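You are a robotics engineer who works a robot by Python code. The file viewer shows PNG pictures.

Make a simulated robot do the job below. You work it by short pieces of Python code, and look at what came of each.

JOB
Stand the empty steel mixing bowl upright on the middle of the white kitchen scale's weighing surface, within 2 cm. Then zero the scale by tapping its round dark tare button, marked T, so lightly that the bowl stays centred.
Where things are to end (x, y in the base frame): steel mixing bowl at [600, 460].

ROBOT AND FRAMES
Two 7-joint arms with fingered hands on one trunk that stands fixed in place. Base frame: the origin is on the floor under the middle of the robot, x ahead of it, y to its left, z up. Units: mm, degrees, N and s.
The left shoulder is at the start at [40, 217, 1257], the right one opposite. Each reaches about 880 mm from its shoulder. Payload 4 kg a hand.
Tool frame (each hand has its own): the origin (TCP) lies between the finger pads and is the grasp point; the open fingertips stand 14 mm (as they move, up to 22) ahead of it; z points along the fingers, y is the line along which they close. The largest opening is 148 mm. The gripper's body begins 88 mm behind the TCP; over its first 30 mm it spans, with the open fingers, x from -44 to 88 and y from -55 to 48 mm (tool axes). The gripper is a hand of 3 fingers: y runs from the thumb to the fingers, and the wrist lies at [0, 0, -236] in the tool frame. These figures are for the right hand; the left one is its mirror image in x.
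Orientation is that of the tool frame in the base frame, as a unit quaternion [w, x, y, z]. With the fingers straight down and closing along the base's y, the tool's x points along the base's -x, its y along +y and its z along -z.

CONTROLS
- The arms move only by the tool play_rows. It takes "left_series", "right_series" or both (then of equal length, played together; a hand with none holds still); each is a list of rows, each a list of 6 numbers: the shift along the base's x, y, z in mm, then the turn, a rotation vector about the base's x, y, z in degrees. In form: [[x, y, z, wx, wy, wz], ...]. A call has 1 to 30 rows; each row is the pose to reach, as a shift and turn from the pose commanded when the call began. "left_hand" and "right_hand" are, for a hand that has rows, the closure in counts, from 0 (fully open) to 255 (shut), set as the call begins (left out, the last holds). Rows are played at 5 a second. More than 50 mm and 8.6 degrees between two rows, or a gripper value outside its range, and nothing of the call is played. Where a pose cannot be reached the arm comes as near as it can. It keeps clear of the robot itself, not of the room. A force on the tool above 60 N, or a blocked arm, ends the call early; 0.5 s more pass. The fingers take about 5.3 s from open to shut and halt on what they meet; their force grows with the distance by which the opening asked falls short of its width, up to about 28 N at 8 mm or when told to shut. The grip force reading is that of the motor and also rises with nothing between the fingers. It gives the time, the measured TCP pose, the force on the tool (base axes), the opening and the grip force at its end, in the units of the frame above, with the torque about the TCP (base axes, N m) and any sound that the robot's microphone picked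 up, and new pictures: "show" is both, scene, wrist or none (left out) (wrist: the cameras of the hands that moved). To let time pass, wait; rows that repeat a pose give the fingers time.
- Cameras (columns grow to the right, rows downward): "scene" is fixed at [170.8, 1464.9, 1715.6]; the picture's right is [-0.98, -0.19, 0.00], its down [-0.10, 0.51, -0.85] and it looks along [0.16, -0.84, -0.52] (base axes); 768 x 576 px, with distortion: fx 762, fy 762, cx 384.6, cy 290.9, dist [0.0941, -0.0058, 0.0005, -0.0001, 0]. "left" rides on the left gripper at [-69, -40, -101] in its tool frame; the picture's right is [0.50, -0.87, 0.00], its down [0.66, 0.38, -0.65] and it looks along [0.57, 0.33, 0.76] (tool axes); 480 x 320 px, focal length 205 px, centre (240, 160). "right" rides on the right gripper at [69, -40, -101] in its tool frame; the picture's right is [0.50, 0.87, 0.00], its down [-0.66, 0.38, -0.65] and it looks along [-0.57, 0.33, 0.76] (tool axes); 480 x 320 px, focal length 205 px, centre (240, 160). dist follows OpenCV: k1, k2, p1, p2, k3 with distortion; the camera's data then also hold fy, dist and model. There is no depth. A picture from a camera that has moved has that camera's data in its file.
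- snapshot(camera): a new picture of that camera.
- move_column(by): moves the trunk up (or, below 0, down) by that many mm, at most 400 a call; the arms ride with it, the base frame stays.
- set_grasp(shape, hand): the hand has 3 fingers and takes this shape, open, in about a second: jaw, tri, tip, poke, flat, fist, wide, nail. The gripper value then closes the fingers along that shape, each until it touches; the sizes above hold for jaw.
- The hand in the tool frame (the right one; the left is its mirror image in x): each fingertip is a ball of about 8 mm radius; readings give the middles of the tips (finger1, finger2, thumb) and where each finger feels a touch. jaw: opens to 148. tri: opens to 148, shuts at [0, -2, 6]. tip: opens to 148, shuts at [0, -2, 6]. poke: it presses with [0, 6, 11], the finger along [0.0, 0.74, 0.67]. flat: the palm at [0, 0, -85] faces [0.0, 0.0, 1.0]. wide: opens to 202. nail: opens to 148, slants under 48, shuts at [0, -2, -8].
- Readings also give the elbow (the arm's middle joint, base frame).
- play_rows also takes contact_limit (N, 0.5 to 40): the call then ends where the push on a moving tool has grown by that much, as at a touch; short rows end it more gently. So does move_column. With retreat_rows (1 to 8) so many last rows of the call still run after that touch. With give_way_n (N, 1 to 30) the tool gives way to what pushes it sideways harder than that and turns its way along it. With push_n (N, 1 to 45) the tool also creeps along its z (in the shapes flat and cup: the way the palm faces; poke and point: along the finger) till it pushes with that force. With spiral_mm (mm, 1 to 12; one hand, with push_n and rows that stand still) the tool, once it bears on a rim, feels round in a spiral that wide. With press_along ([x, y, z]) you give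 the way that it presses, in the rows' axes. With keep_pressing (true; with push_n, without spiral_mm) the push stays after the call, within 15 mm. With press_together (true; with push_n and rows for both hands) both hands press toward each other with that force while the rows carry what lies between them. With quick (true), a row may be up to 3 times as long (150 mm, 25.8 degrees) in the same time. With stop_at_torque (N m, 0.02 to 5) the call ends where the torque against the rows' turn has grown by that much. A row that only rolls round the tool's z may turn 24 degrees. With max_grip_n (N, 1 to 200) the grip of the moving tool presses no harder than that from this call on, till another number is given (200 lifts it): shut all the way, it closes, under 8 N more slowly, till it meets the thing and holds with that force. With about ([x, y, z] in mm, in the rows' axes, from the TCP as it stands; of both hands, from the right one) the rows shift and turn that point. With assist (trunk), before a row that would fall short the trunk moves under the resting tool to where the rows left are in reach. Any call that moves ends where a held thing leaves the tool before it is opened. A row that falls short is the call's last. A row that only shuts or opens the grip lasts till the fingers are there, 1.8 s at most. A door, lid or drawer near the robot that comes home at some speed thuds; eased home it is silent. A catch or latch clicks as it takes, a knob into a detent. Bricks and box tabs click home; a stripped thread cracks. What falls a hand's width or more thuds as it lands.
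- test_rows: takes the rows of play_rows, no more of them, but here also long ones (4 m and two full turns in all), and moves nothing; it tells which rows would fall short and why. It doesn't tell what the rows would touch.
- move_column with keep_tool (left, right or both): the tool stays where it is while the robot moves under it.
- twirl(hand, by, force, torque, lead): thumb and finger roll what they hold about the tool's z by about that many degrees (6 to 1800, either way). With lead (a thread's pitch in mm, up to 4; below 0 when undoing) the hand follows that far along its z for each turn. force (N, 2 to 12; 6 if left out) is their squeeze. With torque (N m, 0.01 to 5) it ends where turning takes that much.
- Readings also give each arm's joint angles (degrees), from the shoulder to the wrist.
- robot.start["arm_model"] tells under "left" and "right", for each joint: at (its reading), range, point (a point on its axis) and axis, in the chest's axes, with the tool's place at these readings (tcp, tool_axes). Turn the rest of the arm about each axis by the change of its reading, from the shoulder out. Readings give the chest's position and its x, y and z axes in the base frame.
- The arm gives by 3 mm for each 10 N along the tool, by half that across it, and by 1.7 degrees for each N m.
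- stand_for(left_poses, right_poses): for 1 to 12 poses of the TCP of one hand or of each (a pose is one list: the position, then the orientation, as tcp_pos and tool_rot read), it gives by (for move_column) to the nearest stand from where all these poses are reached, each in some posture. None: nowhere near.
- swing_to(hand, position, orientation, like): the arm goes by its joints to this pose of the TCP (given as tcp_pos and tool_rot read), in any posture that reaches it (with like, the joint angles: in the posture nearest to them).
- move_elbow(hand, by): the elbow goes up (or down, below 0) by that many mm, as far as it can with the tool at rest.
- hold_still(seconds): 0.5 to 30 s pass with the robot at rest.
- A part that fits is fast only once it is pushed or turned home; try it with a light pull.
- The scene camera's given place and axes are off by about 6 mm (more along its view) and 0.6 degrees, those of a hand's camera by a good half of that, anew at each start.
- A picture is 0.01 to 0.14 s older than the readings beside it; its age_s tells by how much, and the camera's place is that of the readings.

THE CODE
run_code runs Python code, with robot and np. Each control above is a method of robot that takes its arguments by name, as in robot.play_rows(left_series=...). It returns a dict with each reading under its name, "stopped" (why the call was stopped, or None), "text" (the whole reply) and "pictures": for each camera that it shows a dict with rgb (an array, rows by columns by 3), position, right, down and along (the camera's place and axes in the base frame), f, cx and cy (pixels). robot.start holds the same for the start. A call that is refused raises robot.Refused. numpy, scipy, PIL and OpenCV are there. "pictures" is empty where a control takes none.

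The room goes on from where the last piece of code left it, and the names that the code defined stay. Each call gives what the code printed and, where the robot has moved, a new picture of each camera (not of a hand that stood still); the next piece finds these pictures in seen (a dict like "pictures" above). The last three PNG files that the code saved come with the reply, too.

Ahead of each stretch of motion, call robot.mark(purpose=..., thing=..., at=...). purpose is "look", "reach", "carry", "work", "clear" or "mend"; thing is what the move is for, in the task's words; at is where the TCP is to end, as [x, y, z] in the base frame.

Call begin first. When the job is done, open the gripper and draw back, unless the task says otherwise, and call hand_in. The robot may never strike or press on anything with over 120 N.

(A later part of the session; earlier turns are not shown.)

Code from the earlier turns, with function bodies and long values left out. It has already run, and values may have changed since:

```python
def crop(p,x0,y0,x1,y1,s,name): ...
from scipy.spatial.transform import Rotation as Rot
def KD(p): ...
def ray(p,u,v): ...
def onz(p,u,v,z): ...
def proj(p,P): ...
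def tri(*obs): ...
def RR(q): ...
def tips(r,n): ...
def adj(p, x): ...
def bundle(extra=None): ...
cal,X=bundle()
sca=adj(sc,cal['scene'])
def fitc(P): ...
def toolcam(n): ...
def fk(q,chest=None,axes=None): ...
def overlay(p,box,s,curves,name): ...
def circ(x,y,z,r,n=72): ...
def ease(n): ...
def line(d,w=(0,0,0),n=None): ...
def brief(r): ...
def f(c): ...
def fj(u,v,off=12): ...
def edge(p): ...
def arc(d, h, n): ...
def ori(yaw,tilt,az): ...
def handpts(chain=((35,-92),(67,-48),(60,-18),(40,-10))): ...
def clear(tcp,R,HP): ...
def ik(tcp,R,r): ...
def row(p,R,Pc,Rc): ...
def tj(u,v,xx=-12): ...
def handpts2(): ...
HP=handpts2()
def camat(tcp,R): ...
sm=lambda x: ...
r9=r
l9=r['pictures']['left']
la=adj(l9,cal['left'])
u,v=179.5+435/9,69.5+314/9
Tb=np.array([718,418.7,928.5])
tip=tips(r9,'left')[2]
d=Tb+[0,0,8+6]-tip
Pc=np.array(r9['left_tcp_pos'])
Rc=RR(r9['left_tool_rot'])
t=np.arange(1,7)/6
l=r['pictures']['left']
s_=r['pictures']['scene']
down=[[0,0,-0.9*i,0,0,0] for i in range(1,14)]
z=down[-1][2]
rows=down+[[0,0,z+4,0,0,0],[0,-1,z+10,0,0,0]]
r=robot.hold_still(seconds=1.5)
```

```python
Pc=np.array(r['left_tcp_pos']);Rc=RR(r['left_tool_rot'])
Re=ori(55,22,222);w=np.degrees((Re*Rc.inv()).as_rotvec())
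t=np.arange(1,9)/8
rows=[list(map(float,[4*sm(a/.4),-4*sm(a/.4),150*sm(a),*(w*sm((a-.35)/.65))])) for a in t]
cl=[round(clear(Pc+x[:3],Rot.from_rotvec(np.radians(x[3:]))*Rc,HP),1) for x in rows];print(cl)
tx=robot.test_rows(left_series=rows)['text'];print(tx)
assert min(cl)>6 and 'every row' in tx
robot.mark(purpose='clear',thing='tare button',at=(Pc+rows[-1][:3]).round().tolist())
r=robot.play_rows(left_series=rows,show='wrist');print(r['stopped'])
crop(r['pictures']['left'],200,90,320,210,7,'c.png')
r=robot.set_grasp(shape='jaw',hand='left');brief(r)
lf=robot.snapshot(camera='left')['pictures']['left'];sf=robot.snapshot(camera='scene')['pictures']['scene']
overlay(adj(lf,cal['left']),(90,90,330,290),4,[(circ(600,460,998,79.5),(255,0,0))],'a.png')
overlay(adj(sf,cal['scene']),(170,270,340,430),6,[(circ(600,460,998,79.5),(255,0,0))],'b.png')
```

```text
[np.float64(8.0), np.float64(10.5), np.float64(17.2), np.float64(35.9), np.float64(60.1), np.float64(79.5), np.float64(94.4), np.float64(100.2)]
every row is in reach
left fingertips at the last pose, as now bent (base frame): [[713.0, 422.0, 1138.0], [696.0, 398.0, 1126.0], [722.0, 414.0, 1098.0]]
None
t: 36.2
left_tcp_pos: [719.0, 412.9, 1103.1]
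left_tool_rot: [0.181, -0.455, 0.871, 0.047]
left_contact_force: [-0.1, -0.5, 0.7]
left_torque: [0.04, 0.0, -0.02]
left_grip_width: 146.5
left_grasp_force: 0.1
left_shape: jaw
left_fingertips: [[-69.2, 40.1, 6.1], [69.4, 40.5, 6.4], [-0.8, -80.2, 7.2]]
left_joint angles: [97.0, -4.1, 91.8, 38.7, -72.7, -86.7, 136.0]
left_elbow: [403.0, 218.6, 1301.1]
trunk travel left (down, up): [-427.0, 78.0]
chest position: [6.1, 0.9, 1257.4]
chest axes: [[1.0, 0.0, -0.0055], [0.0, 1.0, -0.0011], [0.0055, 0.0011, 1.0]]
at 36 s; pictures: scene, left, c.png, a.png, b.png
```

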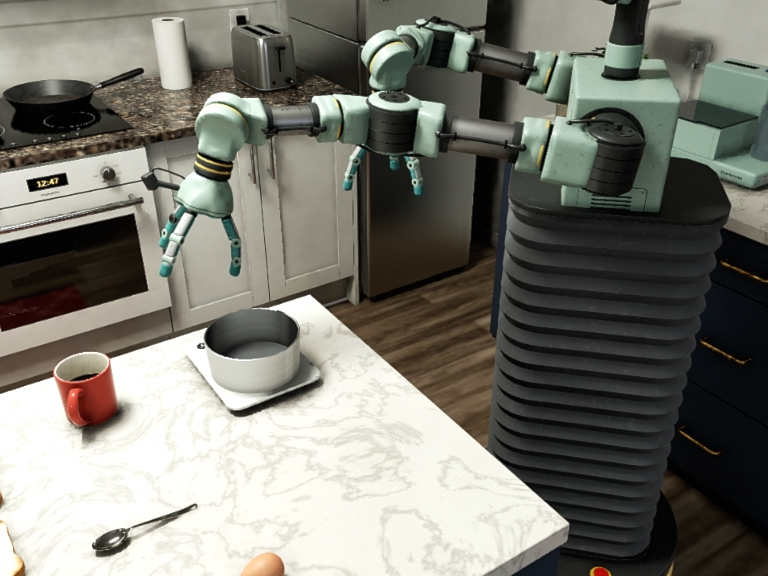

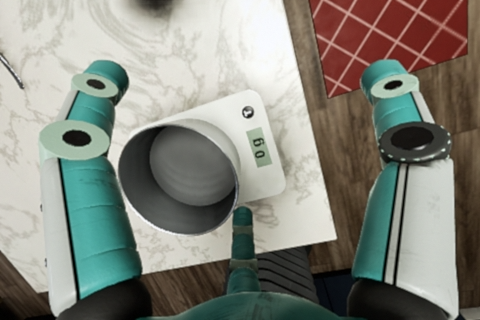

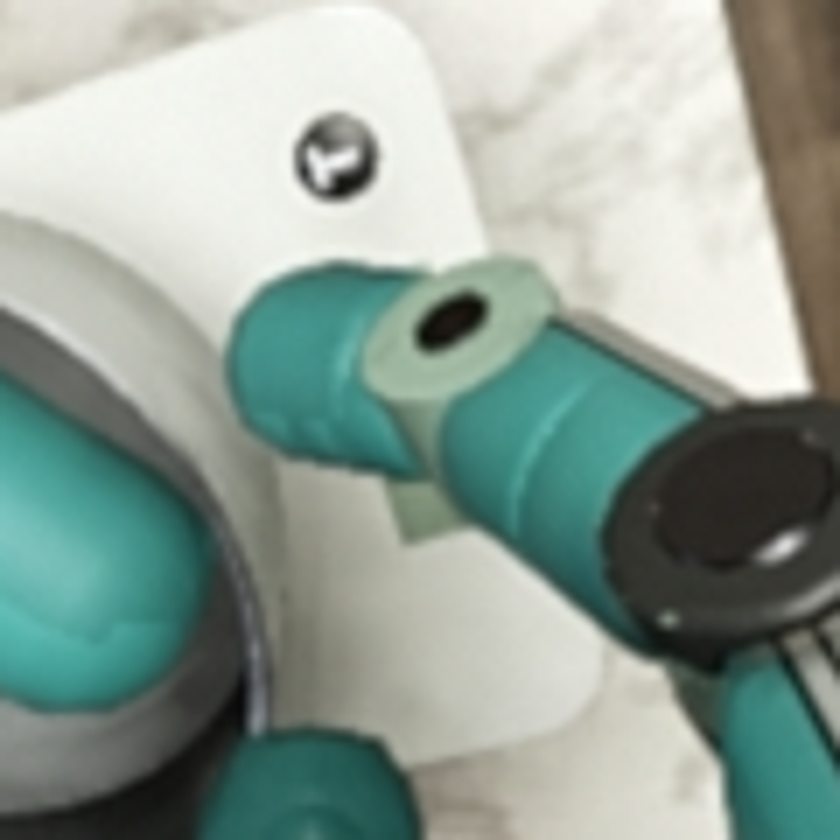

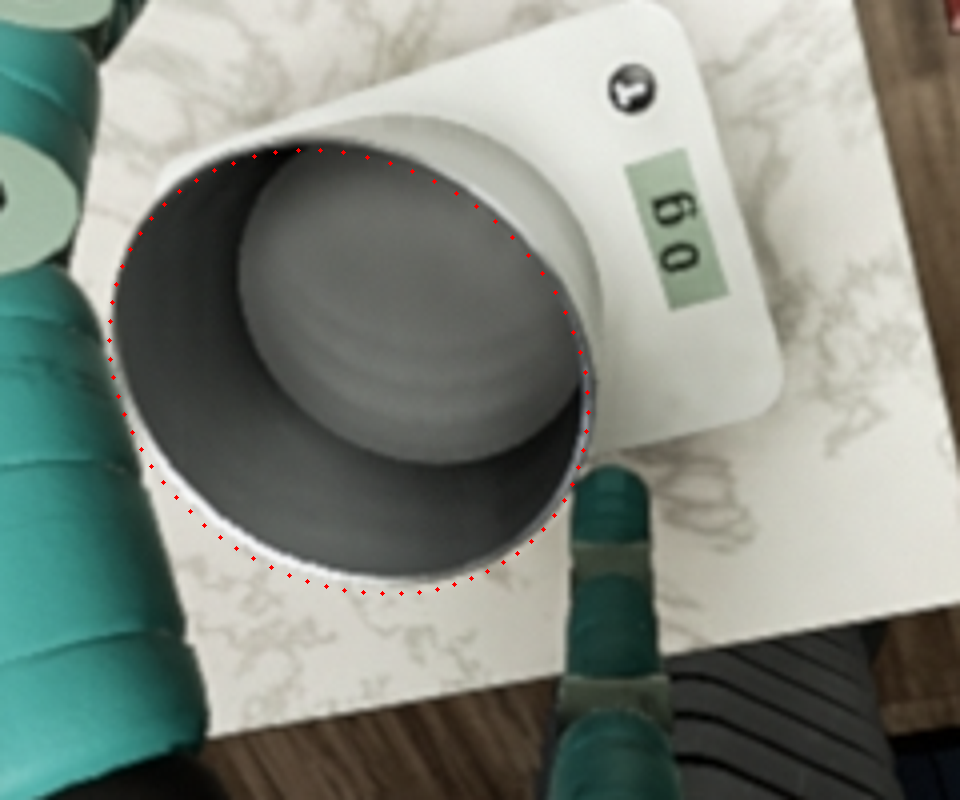

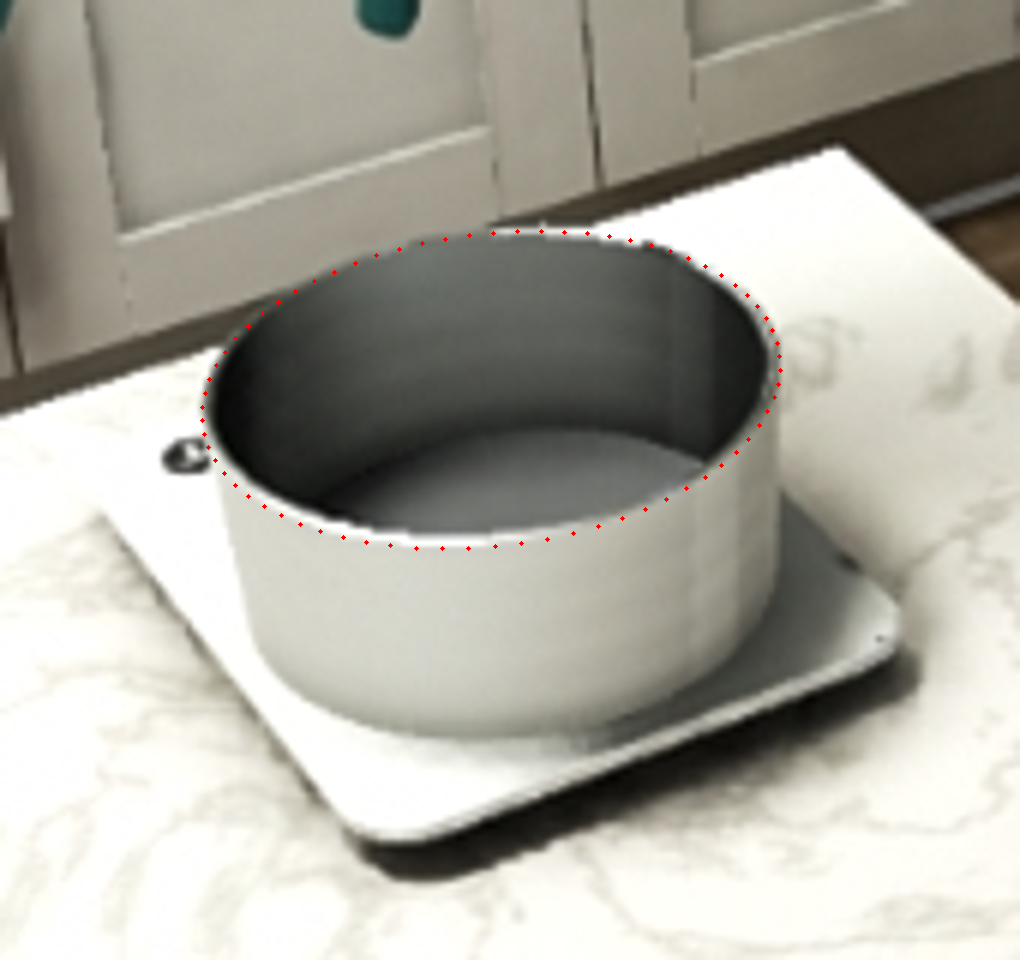

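Request:
hand_in()

```text
Handed in.
```

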